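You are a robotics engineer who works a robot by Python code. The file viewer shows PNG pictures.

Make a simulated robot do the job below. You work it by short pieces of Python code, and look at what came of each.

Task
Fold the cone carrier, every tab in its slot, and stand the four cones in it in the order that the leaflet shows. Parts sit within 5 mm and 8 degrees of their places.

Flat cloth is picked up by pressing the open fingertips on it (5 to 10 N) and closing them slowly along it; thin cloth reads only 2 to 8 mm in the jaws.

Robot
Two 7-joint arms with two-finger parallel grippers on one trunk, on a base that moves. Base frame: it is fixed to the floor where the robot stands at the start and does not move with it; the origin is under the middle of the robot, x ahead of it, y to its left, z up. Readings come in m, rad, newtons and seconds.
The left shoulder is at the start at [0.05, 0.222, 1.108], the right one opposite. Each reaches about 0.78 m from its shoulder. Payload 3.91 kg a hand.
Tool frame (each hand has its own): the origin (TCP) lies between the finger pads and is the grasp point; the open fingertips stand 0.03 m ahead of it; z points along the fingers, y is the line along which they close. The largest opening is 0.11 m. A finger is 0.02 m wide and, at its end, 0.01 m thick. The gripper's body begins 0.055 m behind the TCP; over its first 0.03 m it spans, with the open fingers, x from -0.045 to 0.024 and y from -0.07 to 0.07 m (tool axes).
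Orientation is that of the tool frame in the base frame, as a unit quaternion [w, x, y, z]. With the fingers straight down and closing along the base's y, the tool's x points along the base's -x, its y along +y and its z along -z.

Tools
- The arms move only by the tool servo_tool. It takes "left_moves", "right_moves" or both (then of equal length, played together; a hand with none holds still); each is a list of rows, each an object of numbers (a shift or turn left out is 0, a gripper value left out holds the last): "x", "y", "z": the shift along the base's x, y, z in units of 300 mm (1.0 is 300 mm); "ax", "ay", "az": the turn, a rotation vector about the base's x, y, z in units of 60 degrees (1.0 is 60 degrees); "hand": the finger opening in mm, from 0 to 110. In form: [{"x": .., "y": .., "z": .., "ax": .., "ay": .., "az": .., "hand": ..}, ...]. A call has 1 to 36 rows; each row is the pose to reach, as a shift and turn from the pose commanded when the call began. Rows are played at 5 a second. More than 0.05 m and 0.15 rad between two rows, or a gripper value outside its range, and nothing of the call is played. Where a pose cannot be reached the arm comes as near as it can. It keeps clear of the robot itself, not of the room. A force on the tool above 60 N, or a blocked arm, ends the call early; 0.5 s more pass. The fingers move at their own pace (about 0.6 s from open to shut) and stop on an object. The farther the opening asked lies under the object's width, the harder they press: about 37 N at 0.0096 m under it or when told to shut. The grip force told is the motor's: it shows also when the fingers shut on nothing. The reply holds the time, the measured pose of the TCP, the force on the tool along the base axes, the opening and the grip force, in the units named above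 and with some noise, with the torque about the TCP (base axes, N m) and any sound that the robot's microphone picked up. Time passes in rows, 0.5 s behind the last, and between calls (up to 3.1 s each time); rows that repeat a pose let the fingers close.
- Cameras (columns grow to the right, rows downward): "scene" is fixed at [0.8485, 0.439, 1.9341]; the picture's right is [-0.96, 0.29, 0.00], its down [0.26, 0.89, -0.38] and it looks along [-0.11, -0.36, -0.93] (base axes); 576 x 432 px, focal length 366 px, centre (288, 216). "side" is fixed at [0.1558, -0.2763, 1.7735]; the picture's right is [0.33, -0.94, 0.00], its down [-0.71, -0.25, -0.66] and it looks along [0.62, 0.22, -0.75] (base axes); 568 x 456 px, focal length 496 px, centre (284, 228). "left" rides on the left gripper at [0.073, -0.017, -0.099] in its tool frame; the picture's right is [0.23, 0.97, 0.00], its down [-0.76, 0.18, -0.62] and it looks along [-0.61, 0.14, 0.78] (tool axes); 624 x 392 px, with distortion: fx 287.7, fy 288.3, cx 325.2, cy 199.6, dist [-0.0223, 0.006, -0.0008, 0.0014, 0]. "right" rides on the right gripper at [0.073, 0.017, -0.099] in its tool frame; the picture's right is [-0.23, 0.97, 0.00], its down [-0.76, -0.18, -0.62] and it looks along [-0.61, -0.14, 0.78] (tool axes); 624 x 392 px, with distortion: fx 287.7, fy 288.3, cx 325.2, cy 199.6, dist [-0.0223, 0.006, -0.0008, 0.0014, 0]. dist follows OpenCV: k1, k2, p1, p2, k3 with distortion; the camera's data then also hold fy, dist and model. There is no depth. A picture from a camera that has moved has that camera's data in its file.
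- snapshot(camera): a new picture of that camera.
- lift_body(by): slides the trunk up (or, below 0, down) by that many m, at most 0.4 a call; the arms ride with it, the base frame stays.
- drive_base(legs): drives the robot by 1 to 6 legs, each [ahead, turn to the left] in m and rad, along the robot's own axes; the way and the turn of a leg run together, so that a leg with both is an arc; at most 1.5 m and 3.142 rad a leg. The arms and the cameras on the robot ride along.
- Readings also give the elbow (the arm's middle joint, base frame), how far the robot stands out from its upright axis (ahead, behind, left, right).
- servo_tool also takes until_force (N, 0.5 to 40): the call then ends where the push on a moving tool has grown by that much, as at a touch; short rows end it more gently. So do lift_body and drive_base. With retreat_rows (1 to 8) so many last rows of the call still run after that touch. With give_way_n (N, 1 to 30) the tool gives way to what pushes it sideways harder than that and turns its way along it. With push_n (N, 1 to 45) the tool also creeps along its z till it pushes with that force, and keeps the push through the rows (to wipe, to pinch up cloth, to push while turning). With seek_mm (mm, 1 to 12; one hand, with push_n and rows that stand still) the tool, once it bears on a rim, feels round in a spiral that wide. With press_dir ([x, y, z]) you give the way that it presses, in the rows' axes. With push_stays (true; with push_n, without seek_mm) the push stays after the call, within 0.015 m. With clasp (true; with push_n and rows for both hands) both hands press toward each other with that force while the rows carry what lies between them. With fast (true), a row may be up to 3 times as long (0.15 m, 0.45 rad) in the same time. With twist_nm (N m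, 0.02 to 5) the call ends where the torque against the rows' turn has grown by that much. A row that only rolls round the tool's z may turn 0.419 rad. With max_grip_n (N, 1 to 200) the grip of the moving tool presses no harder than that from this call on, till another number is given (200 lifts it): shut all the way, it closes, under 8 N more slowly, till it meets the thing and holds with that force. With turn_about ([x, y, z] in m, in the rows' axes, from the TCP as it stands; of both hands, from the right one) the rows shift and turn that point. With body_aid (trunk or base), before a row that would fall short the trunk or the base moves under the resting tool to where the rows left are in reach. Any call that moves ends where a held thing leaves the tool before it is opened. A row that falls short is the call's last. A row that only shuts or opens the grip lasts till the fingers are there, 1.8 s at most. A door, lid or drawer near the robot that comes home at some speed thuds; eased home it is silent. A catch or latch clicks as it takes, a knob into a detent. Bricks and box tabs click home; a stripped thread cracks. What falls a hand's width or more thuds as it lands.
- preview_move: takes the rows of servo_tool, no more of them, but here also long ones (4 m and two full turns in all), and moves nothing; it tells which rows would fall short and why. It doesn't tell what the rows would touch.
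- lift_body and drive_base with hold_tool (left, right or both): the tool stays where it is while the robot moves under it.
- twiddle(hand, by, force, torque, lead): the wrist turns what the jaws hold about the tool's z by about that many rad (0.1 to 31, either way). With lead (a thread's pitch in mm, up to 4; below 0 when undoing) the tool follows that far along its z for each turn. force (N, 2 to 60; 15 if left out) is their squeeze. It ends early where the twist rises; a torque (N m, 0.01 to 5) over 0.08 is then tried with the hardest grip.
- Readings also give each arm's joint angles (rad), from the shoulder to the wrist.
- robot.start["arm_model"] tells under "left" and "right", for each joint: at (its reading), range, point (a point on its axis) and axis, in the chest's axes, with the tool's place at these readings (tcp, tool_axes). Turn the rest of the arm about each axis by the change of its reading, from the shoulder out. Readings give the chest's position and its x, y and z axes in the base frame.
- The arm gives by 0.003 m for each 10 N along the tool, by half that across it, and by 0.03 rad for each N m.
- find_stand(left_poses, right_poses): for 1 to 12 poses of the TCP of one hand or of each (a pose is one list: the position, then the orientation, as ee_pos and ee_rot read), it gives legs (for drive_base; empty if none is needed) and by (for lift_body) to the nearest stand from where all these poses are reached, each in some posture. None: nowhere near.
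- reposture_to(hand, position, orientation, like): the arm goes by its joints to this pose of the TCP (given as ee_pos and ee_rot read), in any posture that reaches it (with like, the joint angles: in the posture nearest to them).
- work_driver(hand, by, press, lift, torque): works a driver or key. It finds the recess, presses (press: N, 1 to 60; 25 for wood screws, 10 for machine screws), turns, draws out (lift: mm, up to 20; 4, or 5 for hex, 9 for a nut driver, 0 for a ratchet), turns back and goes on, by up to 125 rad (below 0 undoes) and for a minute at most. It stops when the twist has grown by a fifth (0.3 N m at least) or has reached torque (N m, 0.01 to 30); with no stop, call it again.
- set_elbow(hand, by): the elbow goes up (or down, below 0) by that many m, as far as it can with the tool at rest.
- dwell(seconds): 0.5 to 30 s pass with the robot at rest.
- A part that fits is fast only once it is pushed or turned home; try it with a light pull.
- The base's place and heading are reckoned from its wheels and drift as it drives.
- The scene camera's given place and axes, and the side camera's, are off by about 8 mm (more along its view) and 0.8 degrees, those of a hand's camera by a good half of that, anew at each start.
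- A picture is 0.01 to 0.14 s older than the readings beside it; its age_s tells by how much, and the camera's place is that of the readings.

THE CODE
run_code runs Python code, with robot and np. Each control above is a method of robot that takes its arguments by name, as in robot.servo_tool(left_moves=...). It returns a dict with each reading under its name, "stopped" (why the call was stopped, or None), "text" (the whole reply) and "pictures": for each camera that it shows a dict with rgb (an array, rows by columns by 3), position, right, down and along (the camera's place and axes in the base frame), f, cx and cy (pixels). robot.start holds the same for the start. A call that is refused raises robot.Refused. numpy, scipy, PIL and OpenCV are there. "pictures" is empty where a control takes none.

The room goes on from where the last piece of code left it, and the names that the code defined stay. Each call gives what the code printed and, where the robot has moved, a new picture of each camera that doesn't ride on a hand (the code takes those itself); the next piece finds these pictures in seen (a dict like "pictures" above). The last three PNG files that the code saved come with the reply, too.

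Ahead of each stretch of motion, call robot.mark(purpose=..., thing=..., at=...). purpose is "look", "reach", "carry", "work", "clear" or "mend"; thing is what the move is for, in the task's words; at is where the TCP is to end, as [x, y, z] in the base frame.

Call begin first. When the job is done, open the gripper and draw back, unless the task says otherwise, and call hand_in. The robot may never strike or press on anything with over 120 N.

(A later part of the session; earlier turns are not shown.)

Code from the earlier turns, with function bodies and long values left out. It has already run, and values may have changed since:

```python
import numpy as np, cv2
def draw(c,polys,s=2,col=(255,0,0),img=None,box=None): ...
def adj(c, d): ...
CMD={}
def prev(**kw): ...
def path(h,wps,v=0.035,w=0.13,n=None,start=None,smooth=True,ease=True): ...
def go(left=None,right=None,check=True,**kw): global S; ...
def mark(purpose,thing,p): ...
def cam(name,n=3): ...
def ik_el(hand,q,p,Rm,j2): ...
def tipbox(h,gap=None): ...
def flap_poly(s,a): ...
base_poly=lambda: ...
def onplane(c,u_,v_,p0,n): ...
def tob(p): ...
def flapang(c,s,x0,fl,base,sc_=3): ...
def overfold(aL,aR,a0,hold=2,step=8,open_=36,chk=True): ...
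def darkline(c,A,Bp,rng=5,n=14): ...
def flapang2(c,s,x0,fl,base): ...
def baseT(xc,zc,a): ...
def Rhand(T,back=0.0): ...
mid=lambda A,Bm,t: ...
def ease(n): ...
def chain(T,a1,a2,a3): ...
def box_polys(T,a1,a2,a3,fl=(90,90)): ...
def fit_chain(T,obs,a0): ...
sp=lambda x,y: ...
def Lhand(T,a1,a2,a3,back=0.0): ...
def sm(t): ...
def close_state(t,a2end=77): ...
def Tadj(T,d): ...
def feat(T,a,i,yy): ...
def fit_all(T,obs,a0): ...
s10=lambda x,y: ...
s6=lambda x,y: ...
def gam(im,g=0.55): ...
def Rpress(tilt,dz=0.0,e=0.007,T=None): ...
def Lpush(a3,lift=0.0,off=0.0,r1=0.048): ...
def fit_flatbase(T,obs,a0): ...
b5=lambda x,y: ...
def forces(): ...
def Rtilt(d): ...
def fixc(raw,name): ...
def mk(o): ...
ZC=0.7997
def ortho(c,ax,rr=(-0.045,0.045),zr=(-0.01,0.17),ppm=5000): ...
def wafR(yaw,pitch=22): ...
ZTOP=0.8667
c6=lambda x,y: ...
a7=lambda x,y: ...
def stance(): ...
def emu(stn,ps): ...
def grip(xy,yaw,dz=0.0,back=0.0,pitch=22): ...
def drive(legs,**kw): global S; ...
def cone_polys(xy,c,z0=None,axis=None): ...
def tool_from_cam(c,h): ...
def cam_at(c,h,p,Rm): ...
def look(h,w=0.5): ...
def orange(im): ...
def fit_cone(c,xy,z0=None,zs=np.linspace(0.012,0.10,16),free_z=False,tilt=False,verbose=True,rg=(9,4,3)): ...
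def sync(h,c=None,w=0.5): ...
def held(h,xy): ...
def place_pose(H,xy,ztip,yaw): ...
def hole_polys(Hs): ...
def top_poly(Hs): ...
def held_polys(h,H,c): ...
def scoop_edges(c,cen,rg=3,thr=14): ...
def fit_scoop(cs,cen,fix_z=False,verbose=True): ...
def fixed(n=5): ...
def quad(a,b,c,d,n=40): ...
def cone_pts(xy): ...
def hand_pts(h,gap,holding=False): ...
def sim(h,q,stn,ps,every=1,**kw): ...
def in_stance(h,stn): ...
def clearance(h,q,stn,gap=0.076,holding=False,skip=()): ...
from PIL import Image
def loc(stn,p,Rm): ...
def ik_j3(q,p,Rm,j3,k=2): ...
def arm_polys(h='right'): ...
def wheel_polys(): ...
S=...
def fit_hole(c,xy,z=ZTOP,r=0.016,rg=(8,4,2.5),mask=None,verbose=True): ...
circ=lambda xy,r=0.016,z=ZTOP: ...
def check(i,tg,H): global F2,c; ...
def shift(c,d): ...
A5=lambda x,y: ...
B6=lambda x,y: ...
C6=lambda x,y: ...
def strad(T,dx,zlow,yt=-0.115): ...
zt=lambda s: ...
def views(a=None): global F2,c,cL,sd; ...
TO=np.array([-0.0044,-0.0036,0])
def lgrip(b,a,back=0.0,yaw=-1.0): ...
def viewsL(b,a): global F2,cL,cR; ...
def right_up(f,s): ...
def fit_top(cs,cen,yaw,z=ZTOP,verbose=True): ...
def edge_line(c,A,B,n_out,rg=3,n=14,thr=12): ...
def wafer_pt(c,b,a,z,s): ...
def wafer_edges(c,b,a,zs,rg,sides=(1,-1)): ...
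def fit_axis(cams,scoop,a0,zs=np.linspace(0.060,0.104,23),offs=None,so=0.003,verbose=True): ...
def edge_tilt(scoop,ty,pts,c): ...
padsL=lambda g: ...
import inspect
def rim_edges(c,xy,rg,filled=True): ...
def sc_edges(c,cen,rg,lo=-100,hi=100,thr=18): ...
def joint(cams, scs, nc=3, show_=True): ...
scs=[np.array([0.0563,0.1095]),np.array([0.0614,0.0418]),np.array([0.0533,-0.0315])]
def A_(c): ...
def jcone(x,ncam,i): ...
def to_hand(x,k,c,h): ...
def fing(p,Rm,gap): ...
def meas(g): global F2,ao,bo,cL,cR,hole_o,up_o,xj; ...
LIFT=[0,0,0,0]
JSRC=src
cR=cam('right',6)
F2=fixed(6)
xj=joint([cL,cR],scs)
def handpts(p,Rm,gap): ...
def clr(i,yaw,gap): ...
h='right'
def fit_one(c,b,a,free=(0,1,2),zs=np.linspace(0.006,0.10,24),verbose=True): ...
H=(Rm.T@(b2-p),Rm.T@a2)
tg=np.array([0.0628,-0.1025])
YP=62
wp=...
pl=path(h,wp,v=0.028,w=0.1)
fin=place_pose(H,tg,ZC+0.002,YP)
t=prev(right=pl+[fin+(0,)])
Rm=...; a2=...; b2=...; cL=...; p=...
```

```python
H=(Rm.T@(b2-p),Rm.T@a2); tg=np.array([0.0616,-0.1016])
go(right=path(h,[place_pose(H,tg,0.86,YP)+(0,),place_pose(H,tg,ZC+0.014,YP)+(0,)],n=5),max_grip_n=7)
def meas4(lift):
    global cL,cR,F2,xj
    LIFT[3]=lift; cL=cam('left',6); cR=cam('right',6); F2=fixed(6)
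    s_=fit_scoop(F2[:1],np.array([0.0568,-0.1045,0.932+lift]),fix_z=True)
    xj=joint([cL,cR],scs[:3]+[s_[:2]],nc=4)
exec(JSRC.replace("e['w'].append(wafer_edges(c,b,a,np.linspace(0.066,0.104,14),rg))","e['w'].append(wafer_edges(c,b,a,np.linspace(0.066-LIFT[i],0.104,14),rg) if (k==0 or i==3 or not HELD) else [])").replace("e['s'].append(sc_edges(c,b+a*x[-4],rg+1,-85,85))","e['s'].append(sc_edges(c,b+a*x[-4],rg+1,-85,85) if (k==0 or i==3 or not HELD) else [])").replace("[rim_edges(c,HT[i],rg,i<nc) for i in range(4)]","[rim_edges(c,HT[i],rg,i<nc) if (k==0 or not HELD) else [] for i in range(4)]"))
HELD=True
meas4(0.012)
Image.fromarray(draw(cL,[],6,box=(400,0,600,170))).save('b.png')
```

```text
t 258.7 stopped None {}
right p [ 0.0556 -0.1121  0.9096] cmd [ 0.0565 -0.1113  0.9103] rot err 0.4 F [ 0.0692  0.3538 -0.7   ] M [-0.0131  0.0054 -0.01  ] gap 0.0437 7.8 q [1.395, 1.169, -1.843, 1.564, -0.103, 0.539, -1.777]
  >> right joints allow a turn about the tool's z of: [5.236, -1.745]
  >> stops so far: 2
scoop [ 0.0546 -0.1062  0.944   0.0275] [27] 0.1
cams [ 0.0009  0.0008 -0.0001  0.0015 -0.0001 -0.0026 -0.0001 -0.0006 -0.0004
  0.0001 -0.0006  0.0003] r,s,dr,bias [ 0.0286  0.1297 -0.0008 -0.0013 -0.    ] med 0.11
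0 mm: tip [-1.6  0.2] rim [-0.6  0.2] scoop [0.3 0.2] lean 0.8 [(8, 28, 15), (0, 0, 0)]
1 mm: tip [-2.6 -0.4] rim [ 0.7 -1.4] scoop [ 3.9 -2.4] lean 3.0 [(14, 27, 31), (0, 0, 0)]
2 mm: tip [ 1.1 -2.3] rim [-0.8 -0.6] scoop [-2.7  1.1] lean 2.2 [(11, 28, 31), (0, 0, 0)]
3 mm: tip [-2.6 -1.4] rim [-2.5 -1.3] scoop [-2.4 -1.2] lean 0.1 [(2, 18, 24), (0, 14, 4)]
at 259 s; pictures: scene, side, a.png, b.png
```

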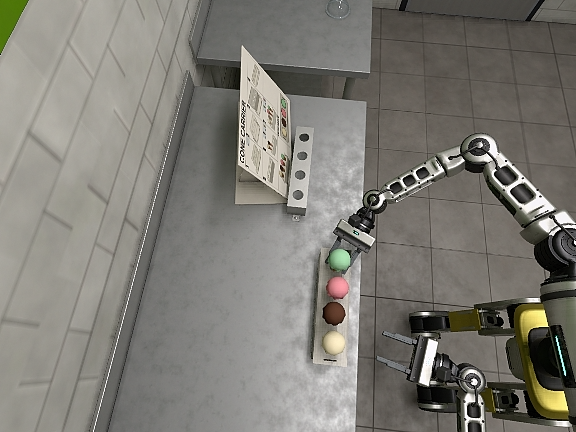

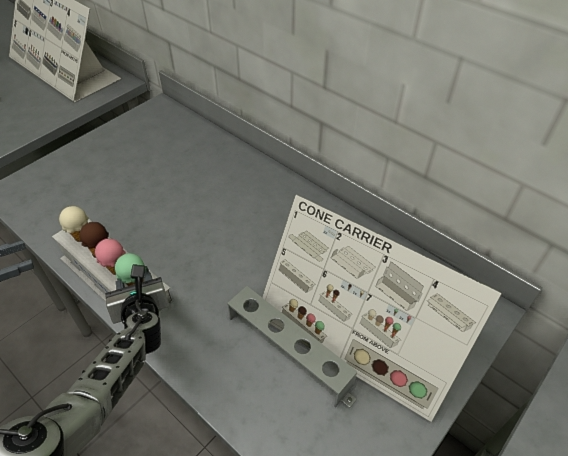

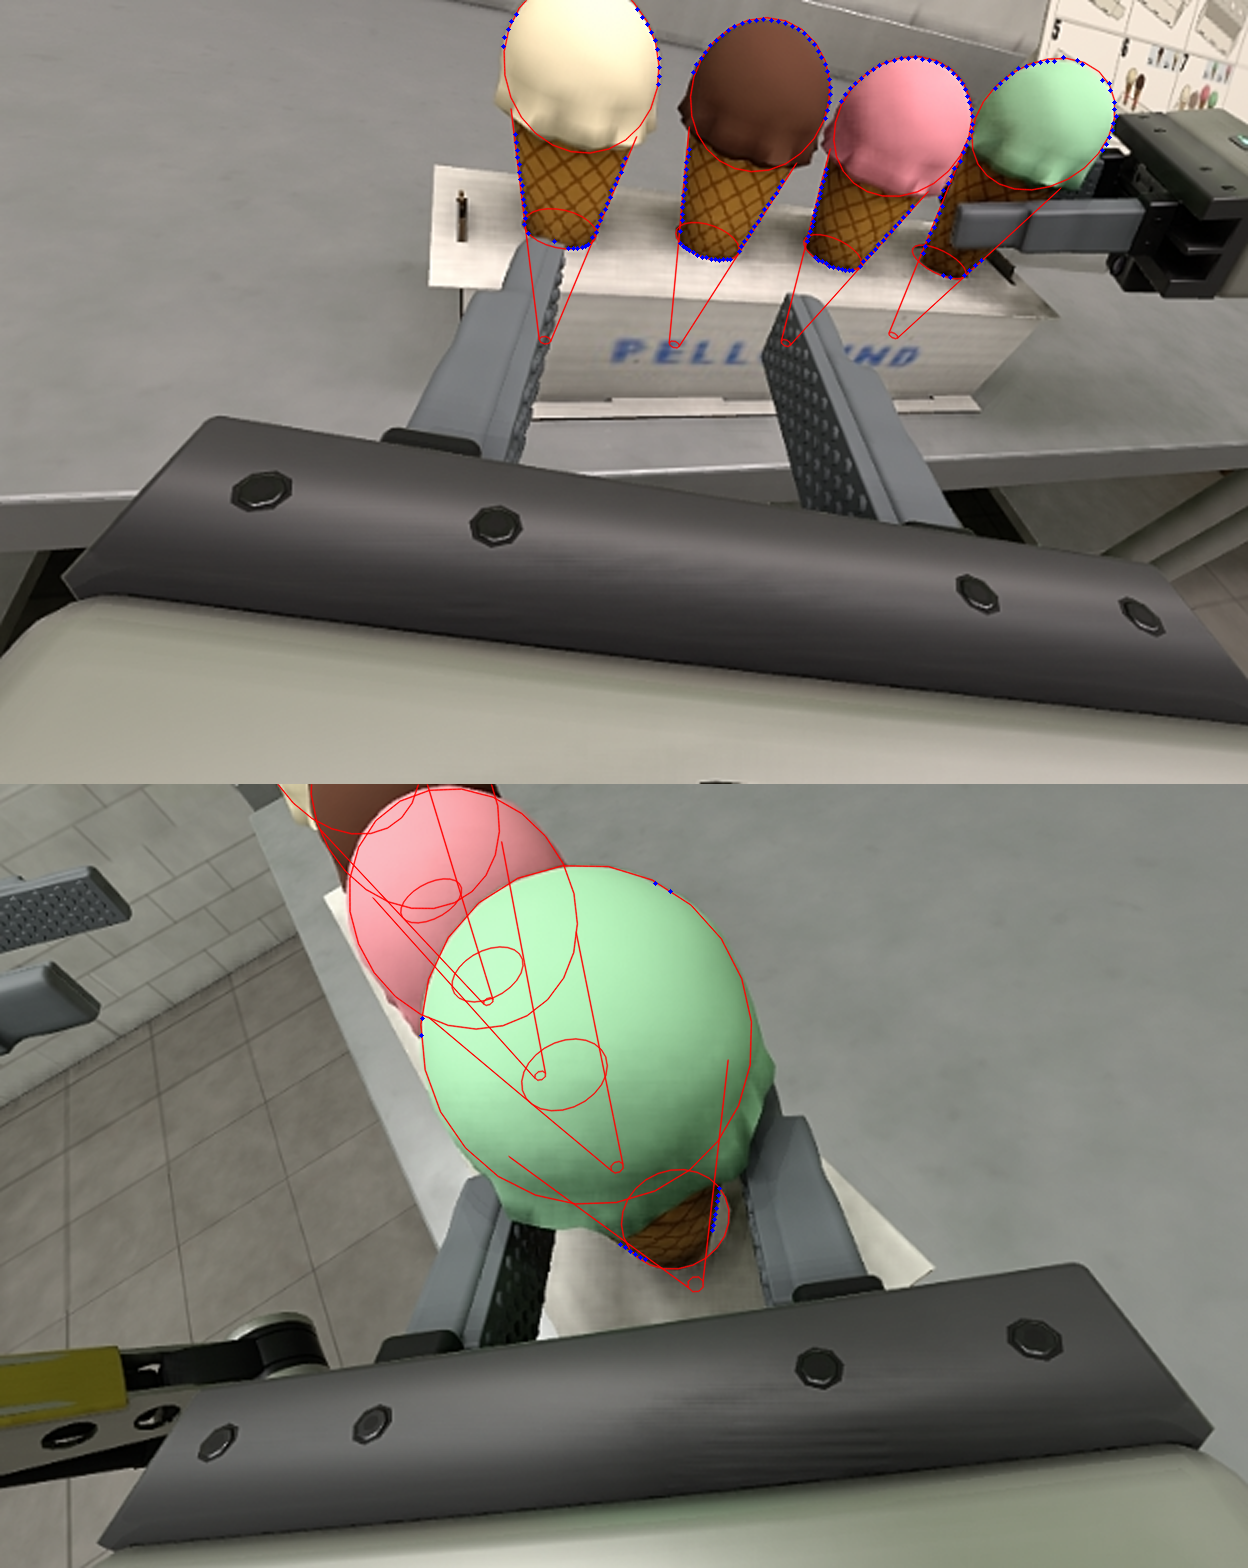

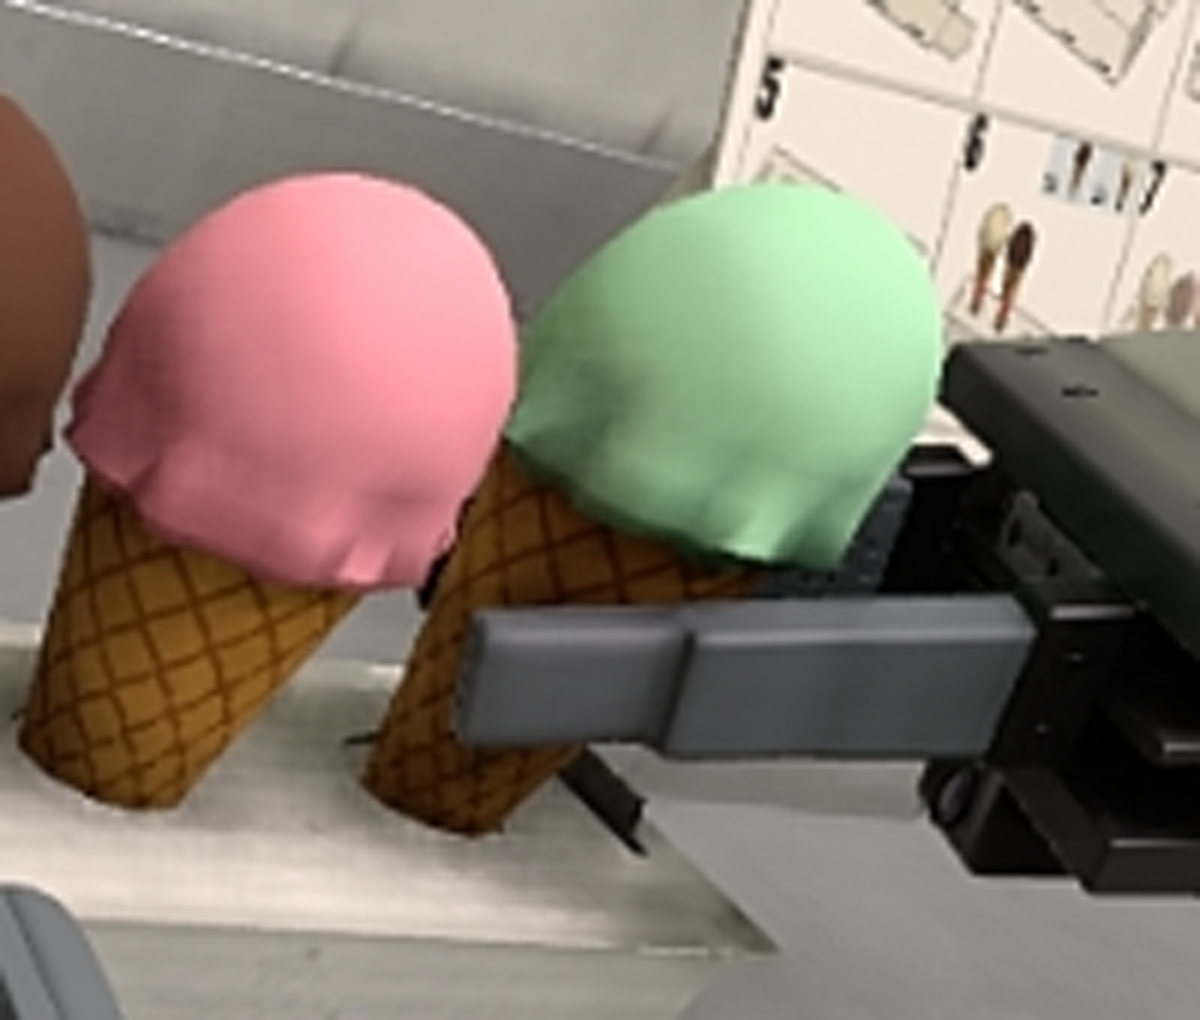

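```python
p,Rm=CMD[h]
go(right=[(p+[0.0014,0.0007,-0.004],Rm,0),(p+[0.0021,0.001,-0.008],Rm,0),(p+[0.0021,0.001,-0.0098],Rm,0)],max_grip_n=7)
meas4(0.002)
s_=fit_scoop(F2,np.array([0.0568,-0.1045,0.934]))
cf=adj(shift(cL,np.r_[TO[:2],0]),xj[:6]); b4,a4=jcone(xj,2,3); print(b4); fit_one(cf,b4,a4,free=(2,),zs=np.linspace(0.066,0.1,10)); b3,a3=jcone(xj,2,2); fit_one(cf,b3,a3,free=(2,),zs=np.linspace(0.066,0.1,10))
Image.fromarray(draw(cL,[],6,box=(400,0,600,170))).save('b.png')
```

```text
t 259.7 stopped None {}
right p [ 0.058  -0.1099  0.9007] cmd [ 0.0586 -0.1103  0.9005] rot err 0.4 F [-0.0692 -0.3538 -0.3   ] M [-0.0277 -0.0115  0.05  ] gap 0.0437 8.0 q [1.363, 1.152, -1.827, 1.538, -0.087, 0.543, -1.805]
  >> right joints allow a turn about the tool's z of: [5.236, -1.745]
  >> stops so far: 2
scoop [ 0.0573 -0.1048  0.934   0.0275] [27] 0.19
cams [ 0.0021  0.0008 -0.0007  0.0012 -0.0044 -0.0033  0.0008 -0.0002  0.0012
  0.0001 -0.0001  0.0001] r,s,dr,bias [ 0.0285  0.1302 -0.001  -0.0007 -0.0002] med 0.12
0 mm: tip [-3.9  0.9] rim [-2.1  0.6] scoop [-0.4  0.2] lean 1.5 [(9, 28, 15), (0, 0, 0)]
1 mm: tip [-4.7  0.9] rim [-0.7 -0.7] scoop [ 3.2 -2.2] lean 3.8 [(14, 28, 31), (0, 0, 0)]
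2 mm: tip [ 0.6 -1.5] rim [-1.6  0.1] scoop [-3.7  1.8] lean 2.4 [(11, 28, 31), (0, 0, 0)]
3 mm: tip [0.  0.3] rim [0.  0.1] scoop [-0.  -0.1] lean 0.2 [(0, 12, 28), (0, 8, 7)]
scoop [ 0.0571 -0.1045  0.9344  0.0275] [27, 27] 0.15
[ 0.058  -0.1042  0.8032]
tip [ 0.058  -0.1042  0.8046] lean [-0.  -0.2] 9 27 0.1
tip [ 0.0586 -0.0345  0.802 ] lean [-1.9  1.5] 20 31 0.07
at 260 s; pictures: scene, side, a.png, b.png
```

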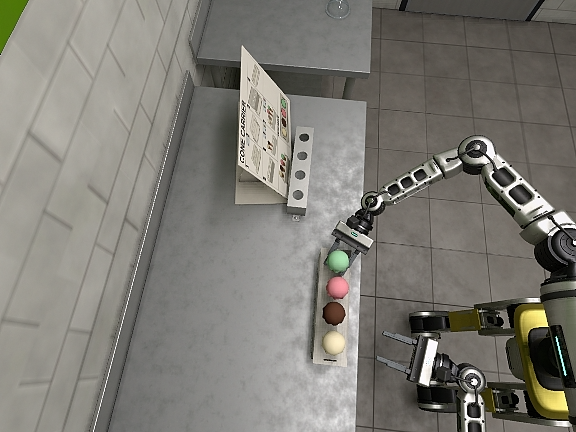

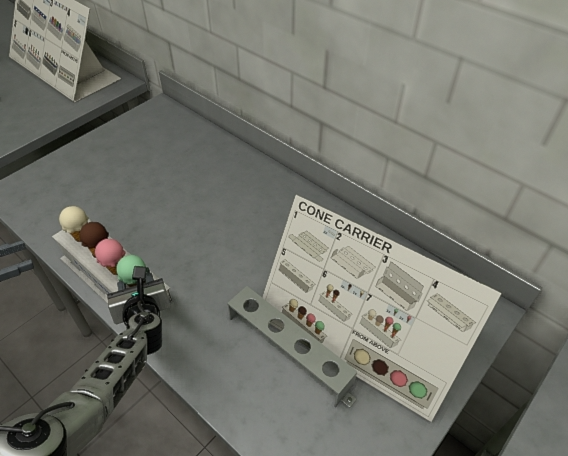

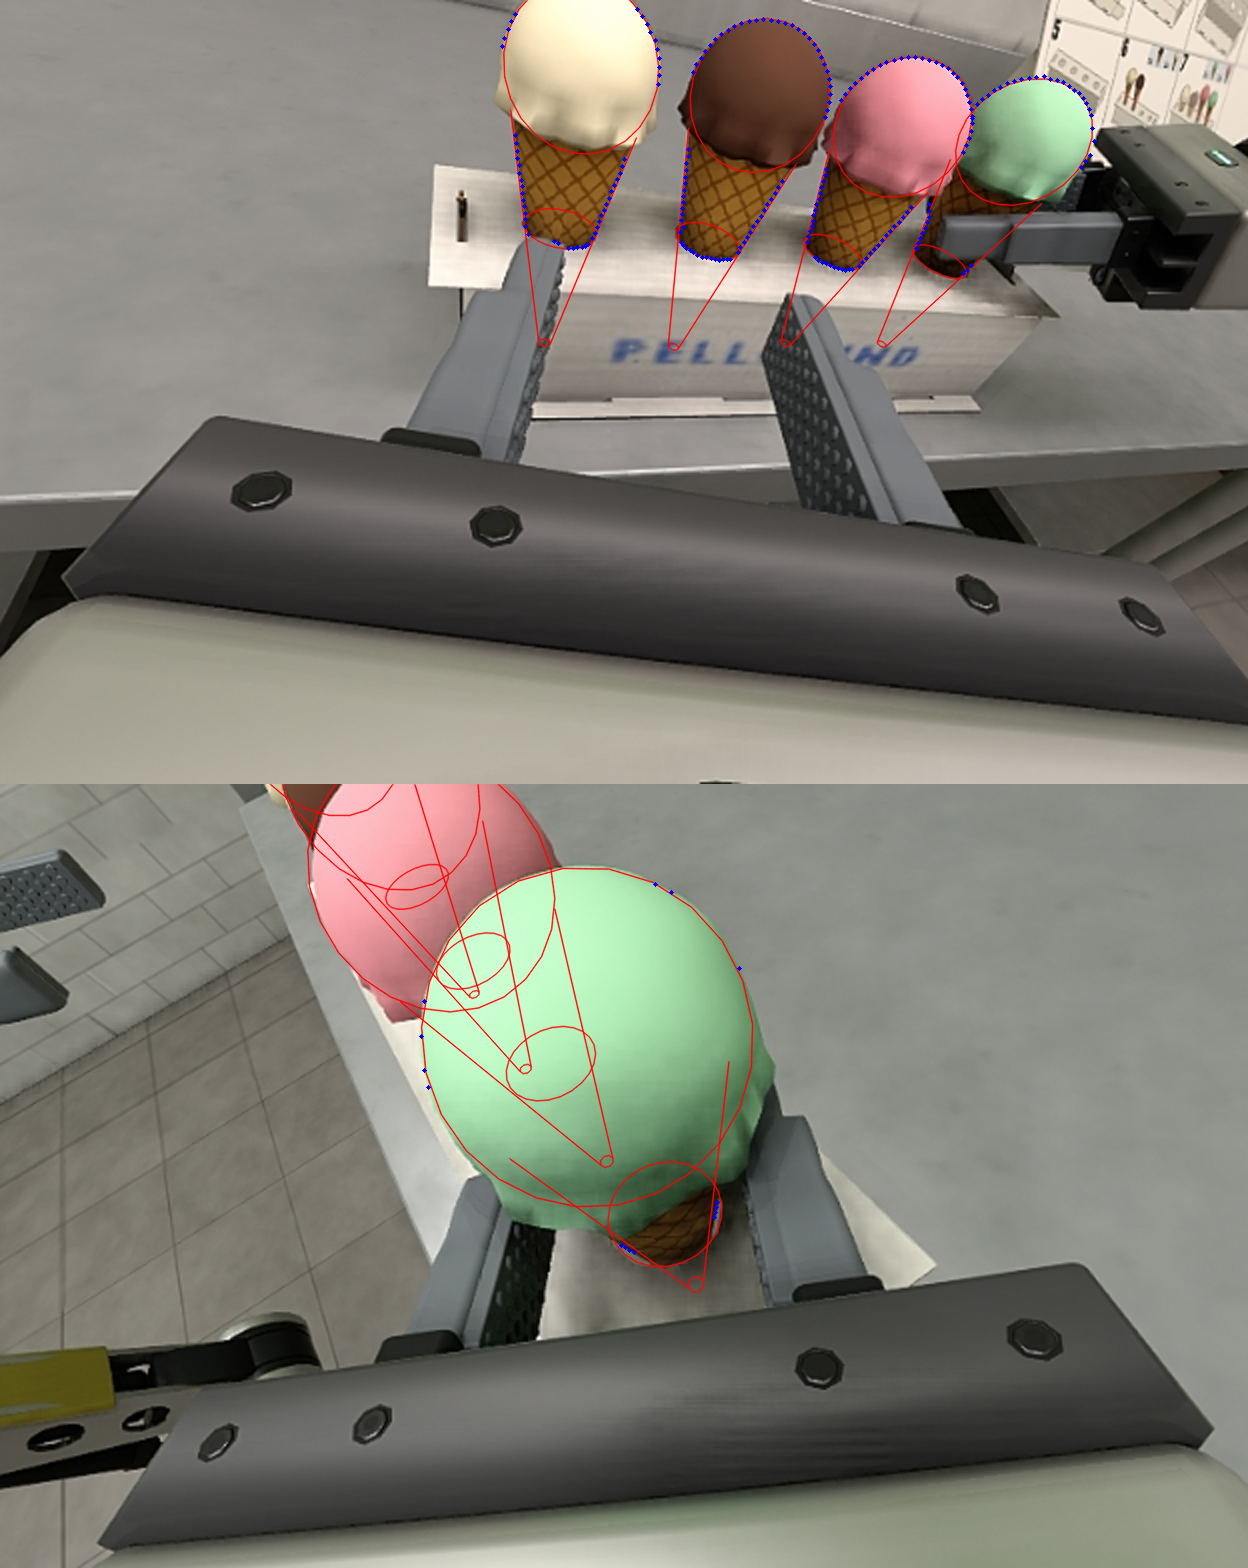

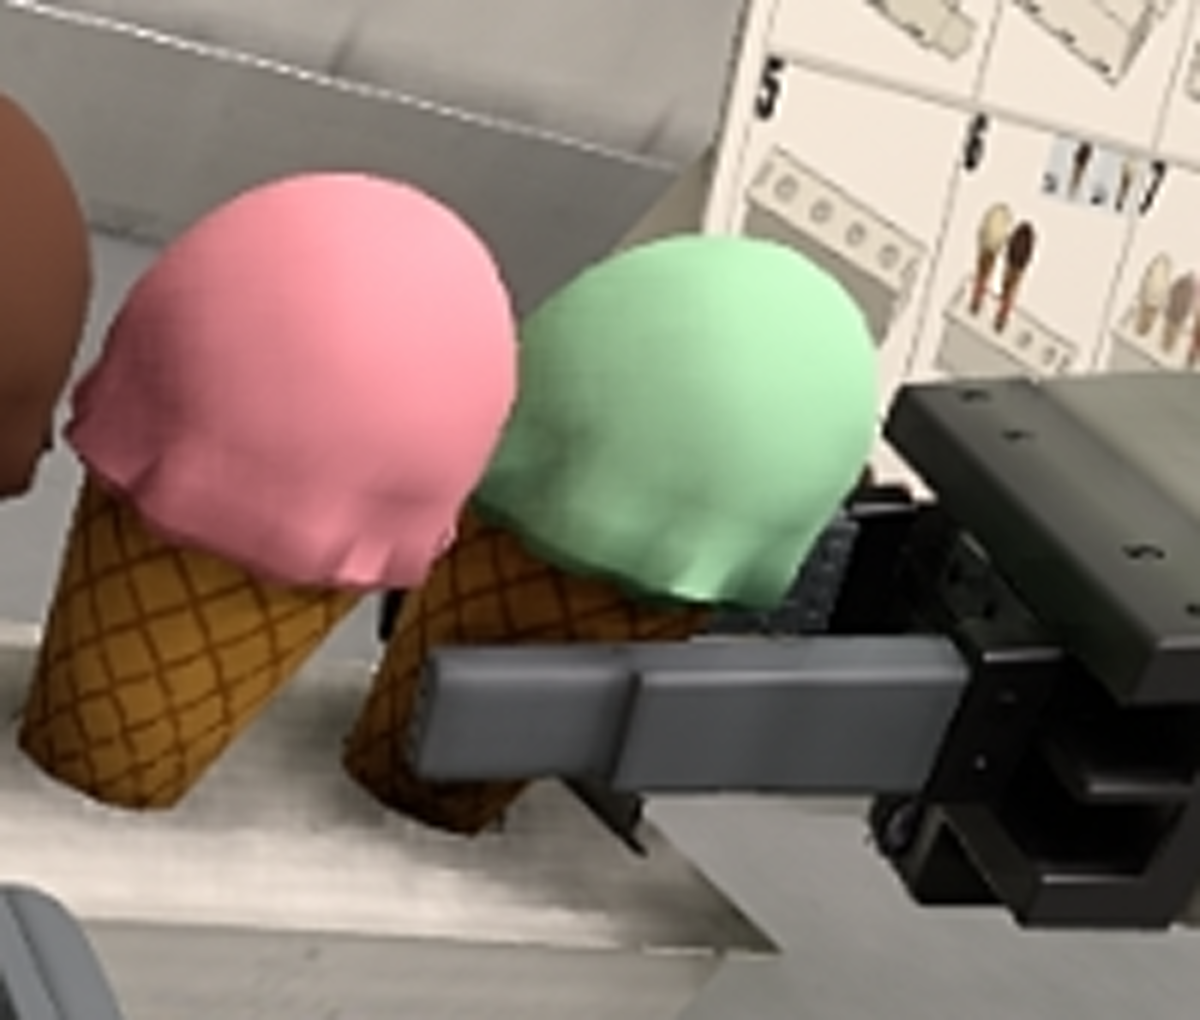

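```python
p,Rm=CMD[h]; p1=p+[0,0,-0.0017]
go(right=[(p1,Rm,0)],max_grip_n=7)
F2=fixed(6); s_=fit_scoop(F2,np.array([0.057,-0.1045,0.9325]))
if abs(s_[2]-0.9324)<0.0009 and np.linalg.norm(s_[:2]-[0.0568,-0.1045])<0.002:
    mark('clear','mint cone',p1-0.06*Rm[:,2])
    go(right=[(p1,Rm,60)])
    meas4(0.0)
    Image.fromarray(draw(cL,[],6,box=(400,0,600,220))).save('b.png')
```

```text
t 260.1 stopped None {}
right p [ 0.0572 -0.1113  0.899 ] cmd [ 0.0586 -0.1103  0.8988] rot err 0.2 F [-0.2539 -0.4308 -0.4   ] M [ 0.0146  0.0169 -0.01  ] gap 0.0437 7.8 q [1.354, 1.148, -1.824, 1.532, -0.082, 0.545, -1.812]
  >> right joints allow a turn about the tool's z of: [5.236, -1.745]
  >> stops so far: 2
scoop [ 0.0574 -0.1053  0.9327  0.0275] [27, 26] 0.18
t 260.9 stopped None {}
right p [ 0.0572 -0.1116  0.8991] cmd [ 0.0586 -0.1103  0.8988] rot err 0.2 F [-0.4769 -0.4154  0.5   ] M [-0.0285  0.0423 -0.01  ] gap 0.0596 0.1 q [1.353, 1.148, -1.822, 1.532, -0.082, 0.546, -1.812]
  >> right joints allow a turn about the tool's z of: [5.236, -1.745]
  >> stops so far: 2
scoop [ 0.058  -0.1061  0.932   0.0275] [27] 0.17
cams [ 0.0009  0.0005 -0.0003  0.0008 -0.0002 -0.0032  0.0002  0.0012  0.0009
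  0.      0.0002 -0.0001] r,s,dr,bias [ 0.0285  0.1301 -0.0011 -0.0007 -0.0003] med 0.1
0 mm: tip [-5.8  1. ] rim [-3.1  0.7] scoop [-0.5  0.4] lean 2.4 [(9, 28, 15), (0, 0, 0)]
1 mm: tip [-5.9  1.3] rim [-1.3 -0.4] scoop [ 3.2 -2.1] lean 4.3 [(14, 28, 31), (0, 0, 0)]
2 mm: tip [-2.   0.3] rim [-2.8  1.1] scoop [-3.6  1.8] lean 1.0 [(11, 28, 31), (0, 0, 0)]
3 mm: tip [-1.   1.4] rim [-0.1  0.1] scoop [ 0.8 -1.3] lean 1.4 [(0, 11, 27), (0, 6, 22)]
at 261 s; pictures: scene, side, a.png, b.png
```

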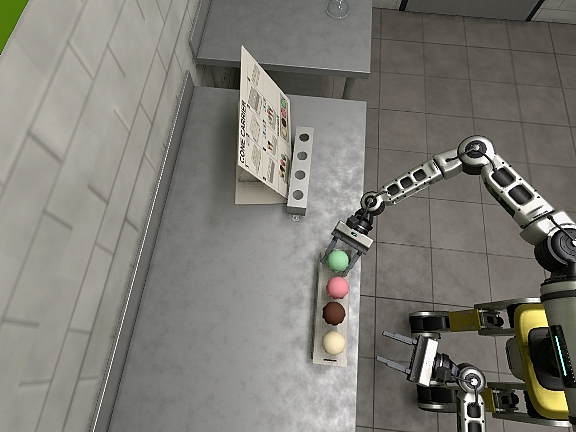

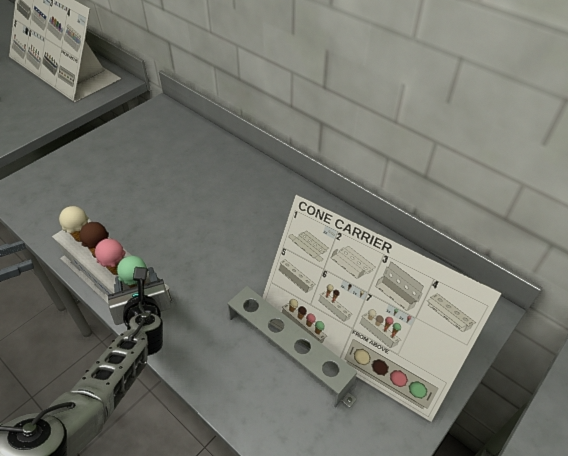

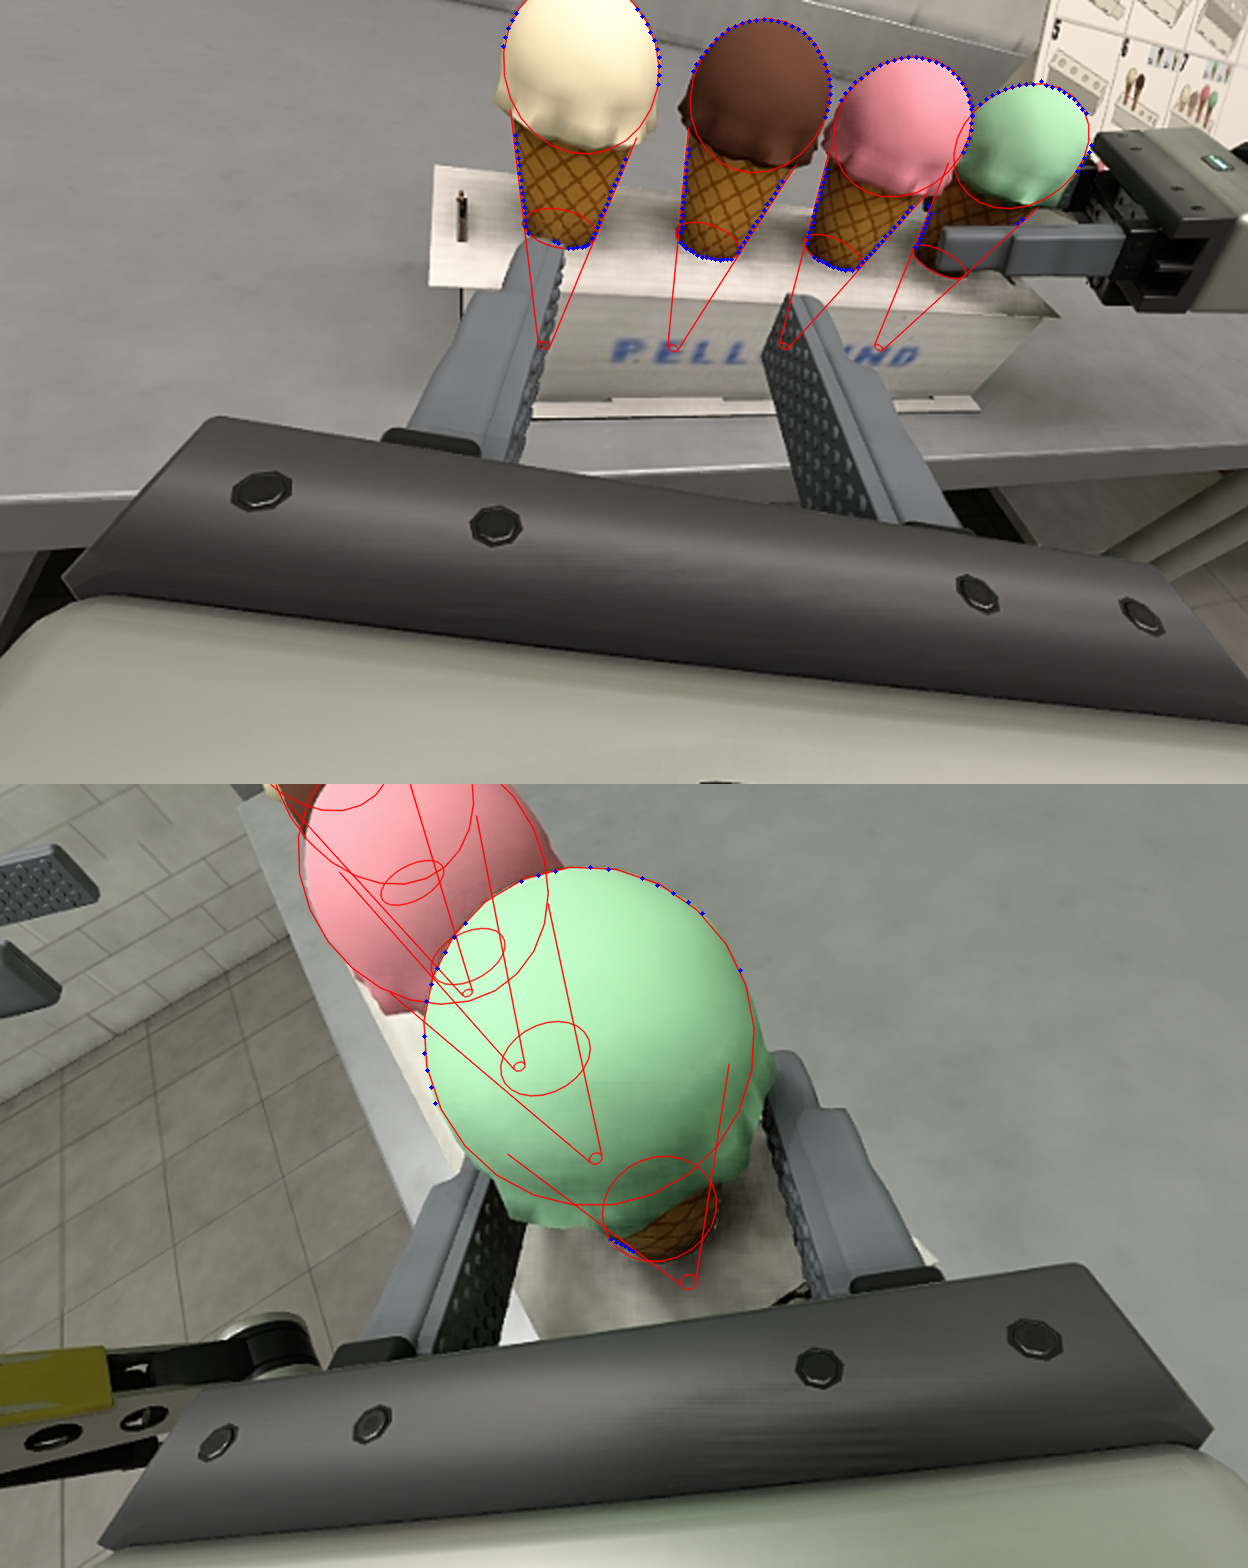

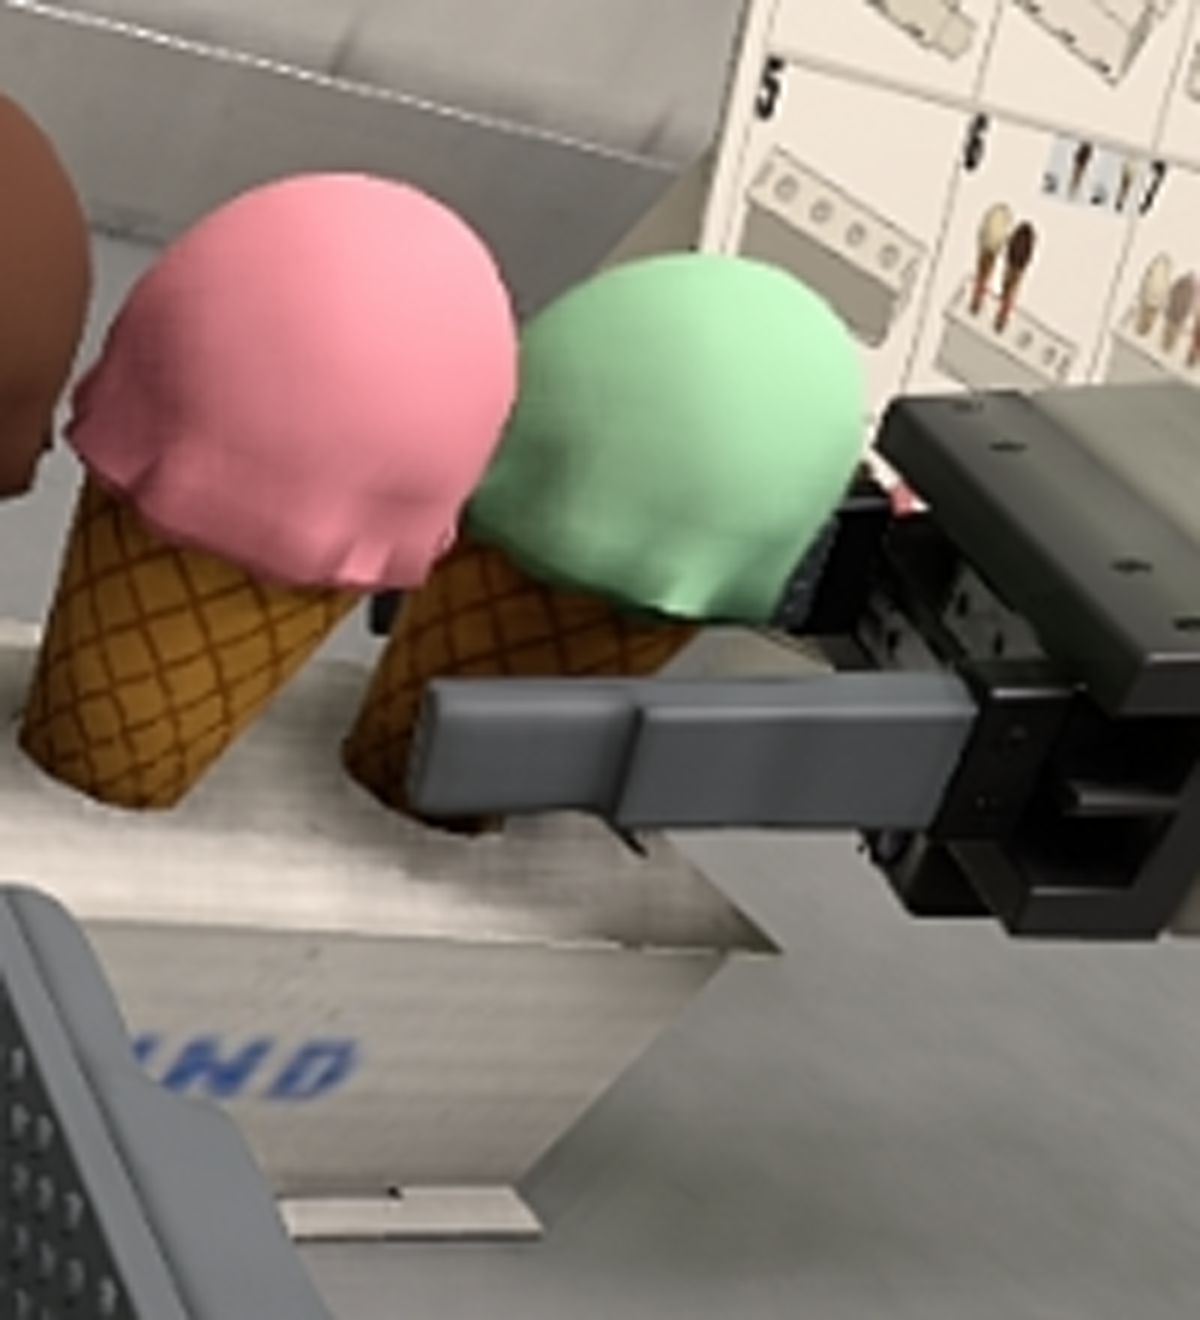

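```python
p,Rm=CMD[h]; pe=np.array([-0.045,-0.245,0.935]); Re=wafR(54,18)
pl=path(h,[(p-0.03*Rm[:,2],Rm,60),(p-0.065*Rm[:,2],Rm,60),(pe,Re,60)],v=0.03)
print(len(pl)); 
for t in pl: print(t[0].round(4))
q=sim(h,np.array(S['right_joint angles']),stance(),pl)
mark('clear','mint cone',pe)
if go(right=pl):
    HELD=False; LIFT[3]=0
    cL=cam('left',8); cR=cam('right',8); F2=fixed(8)
    scs=[fit_scoop(F2,np.array(g))[:2] for g in ((0.0563,0.1095,0.932),(0.060,0.0354,0.932),(0.0533,-0.0315,0.932),(0.058,-0.106,0.932))]
    xj=joint([cL,cR],scs,nc=4)
    Image.fromarray(draw(cR,[],3,box=(100,0,560,300))).save('b.png')
```

```text
7
[ 0.0522 -0.1224  0.9043]
[ 0.0396 -0.1466  0.916 ]
[ 0.0259 -0.1702  0.9248]
[ 0.009  -0.1927  0.9294]
[-0.0105 -0.2144  0.9329]
[-0.0328 -0.2351  0.9347]
[-0.045 -0.245  0.935]
0 [ 0.052 -0.122  0.904] q [ 1.34  1.19 -1.8   1.56 -0.12  0.56 -1.78] e 0.000 el [-0.27 -0.38  1.1 ] wrist-mint -7 fore-mint -2 hand-box 17
1 [ 0.04  -0.147  0.916] q [ 1.35  1.27 -1.77  1.59 -0.17  0.61 -1.75] e 0.000 el [-0.29 -0.39  1.1 ] wrist-mint -7 hand-mint 3 fore-mint 13
2 [ 0.026 -0.17   0.925] q [ 1.33  1.35 -1.74  1.62 -0.19  0.65 -1.74] e 0.000 el [-0.31 -0.4   1.11] wrist-mint -5 hand-mint 4 fore-mint 34
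3 [ 0.009 -0.193  0.929] q [ 1.28  1.44 -1.7   1.66 -0.15  0.66 -1.78] e 0.000 el [-0.34 -0.41  1.11] hand-mint 5 wrist-mint 8 hand-box 48
4 [-0.01  -0.214  0.933] q [ 1.22  1.54 -1.67  1.7  -0.09  0.68 -1.85] e 0.000 el [-0.36 -0.41  1.12] hand-mint 2 wrist-mint 31 hand-box 62
5 [-0.033 -0.235  0.935] q [ 1.18  1.63 -1.66  1.75 -0.01  0.7  -1.94] e 0.000 el [-0.39 -0.42  1.13] hand-mint 4 wrist-mint 58 hand-box 83
6 [-0.045 -0.245  0.935] q [ 1.15  1.67 -1.66  1.77  0.04  0.71 -1.99] e 0.000 el [-0.4  -0.42  1.13] hand-mint 4 wrist-mint 73 hand-box 96
t 263.2 stopped None {}
right p [-0.0453 -0.2461  0.9337] cmd [-0.045 -0.245  0.935] rot err 0.4 F [0.4077 0.0615 0.3   ] M [-0.0054 -0.0131 -0.02  ] gap 0.0596 0.0 q [1.318, 1.672, -1.815, 1.758, 0.01, 0.723, -1.963]
  >> right joints allow a turn about the tool's z of: [5.061, -1.047]
  >> stops so far: 2
scoop [0.0571 0.1113 0.9304 0.0275] [27, 27] 0.14
scoop [0.0605 0.0359 0.9311 0.0275] [27, 25] 0.2
scoop [ 0.0532 -0.0305  0.9311  0.0275] [27, 25] 0.28
scoop [ 0.0575 -0.1063  0.932   0.0275] [21, 27] 0.2
cams [ 0.0009  0.0005  0.0001  0.0013 -0.0004 -0.0016  0.0014 -0.0015  0.0012
 -0.0041 -0.0007 -0.0076] r,s,dr,bias [ 0.0285  0.1298 -0.0009 -0.0012  0.0002] med 0.12
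0 mm: tip [-2.4  0.5] rim [-1.1  0.3] scoop [0.3 0.2] lean 1.2 [(8, 28, 15), (9, 16, 0)]
1 mm: tip [-3.7  0.4] rim [ 0.2 -1.1] scoop [ 4.1 -2.5] lean 3.6 [(13, 28, 31), (9, 7, 0)]
2 mm: tip [ 1.4 -2.6] rim [-1.  -0.3] scoop [-3.3  2. ] lean 2.9 [(10, 27, 31), (11, 9, 1)]
3 mm: tip [ 0.8 -1. ] rim [ 0.6 -1.1] scoop [ 0.4 -1.2] lean 0.2 [(13, 23, 27), (14, 24, 5)]
at 263 s; pictures: scene, side, a.png, b.png
```

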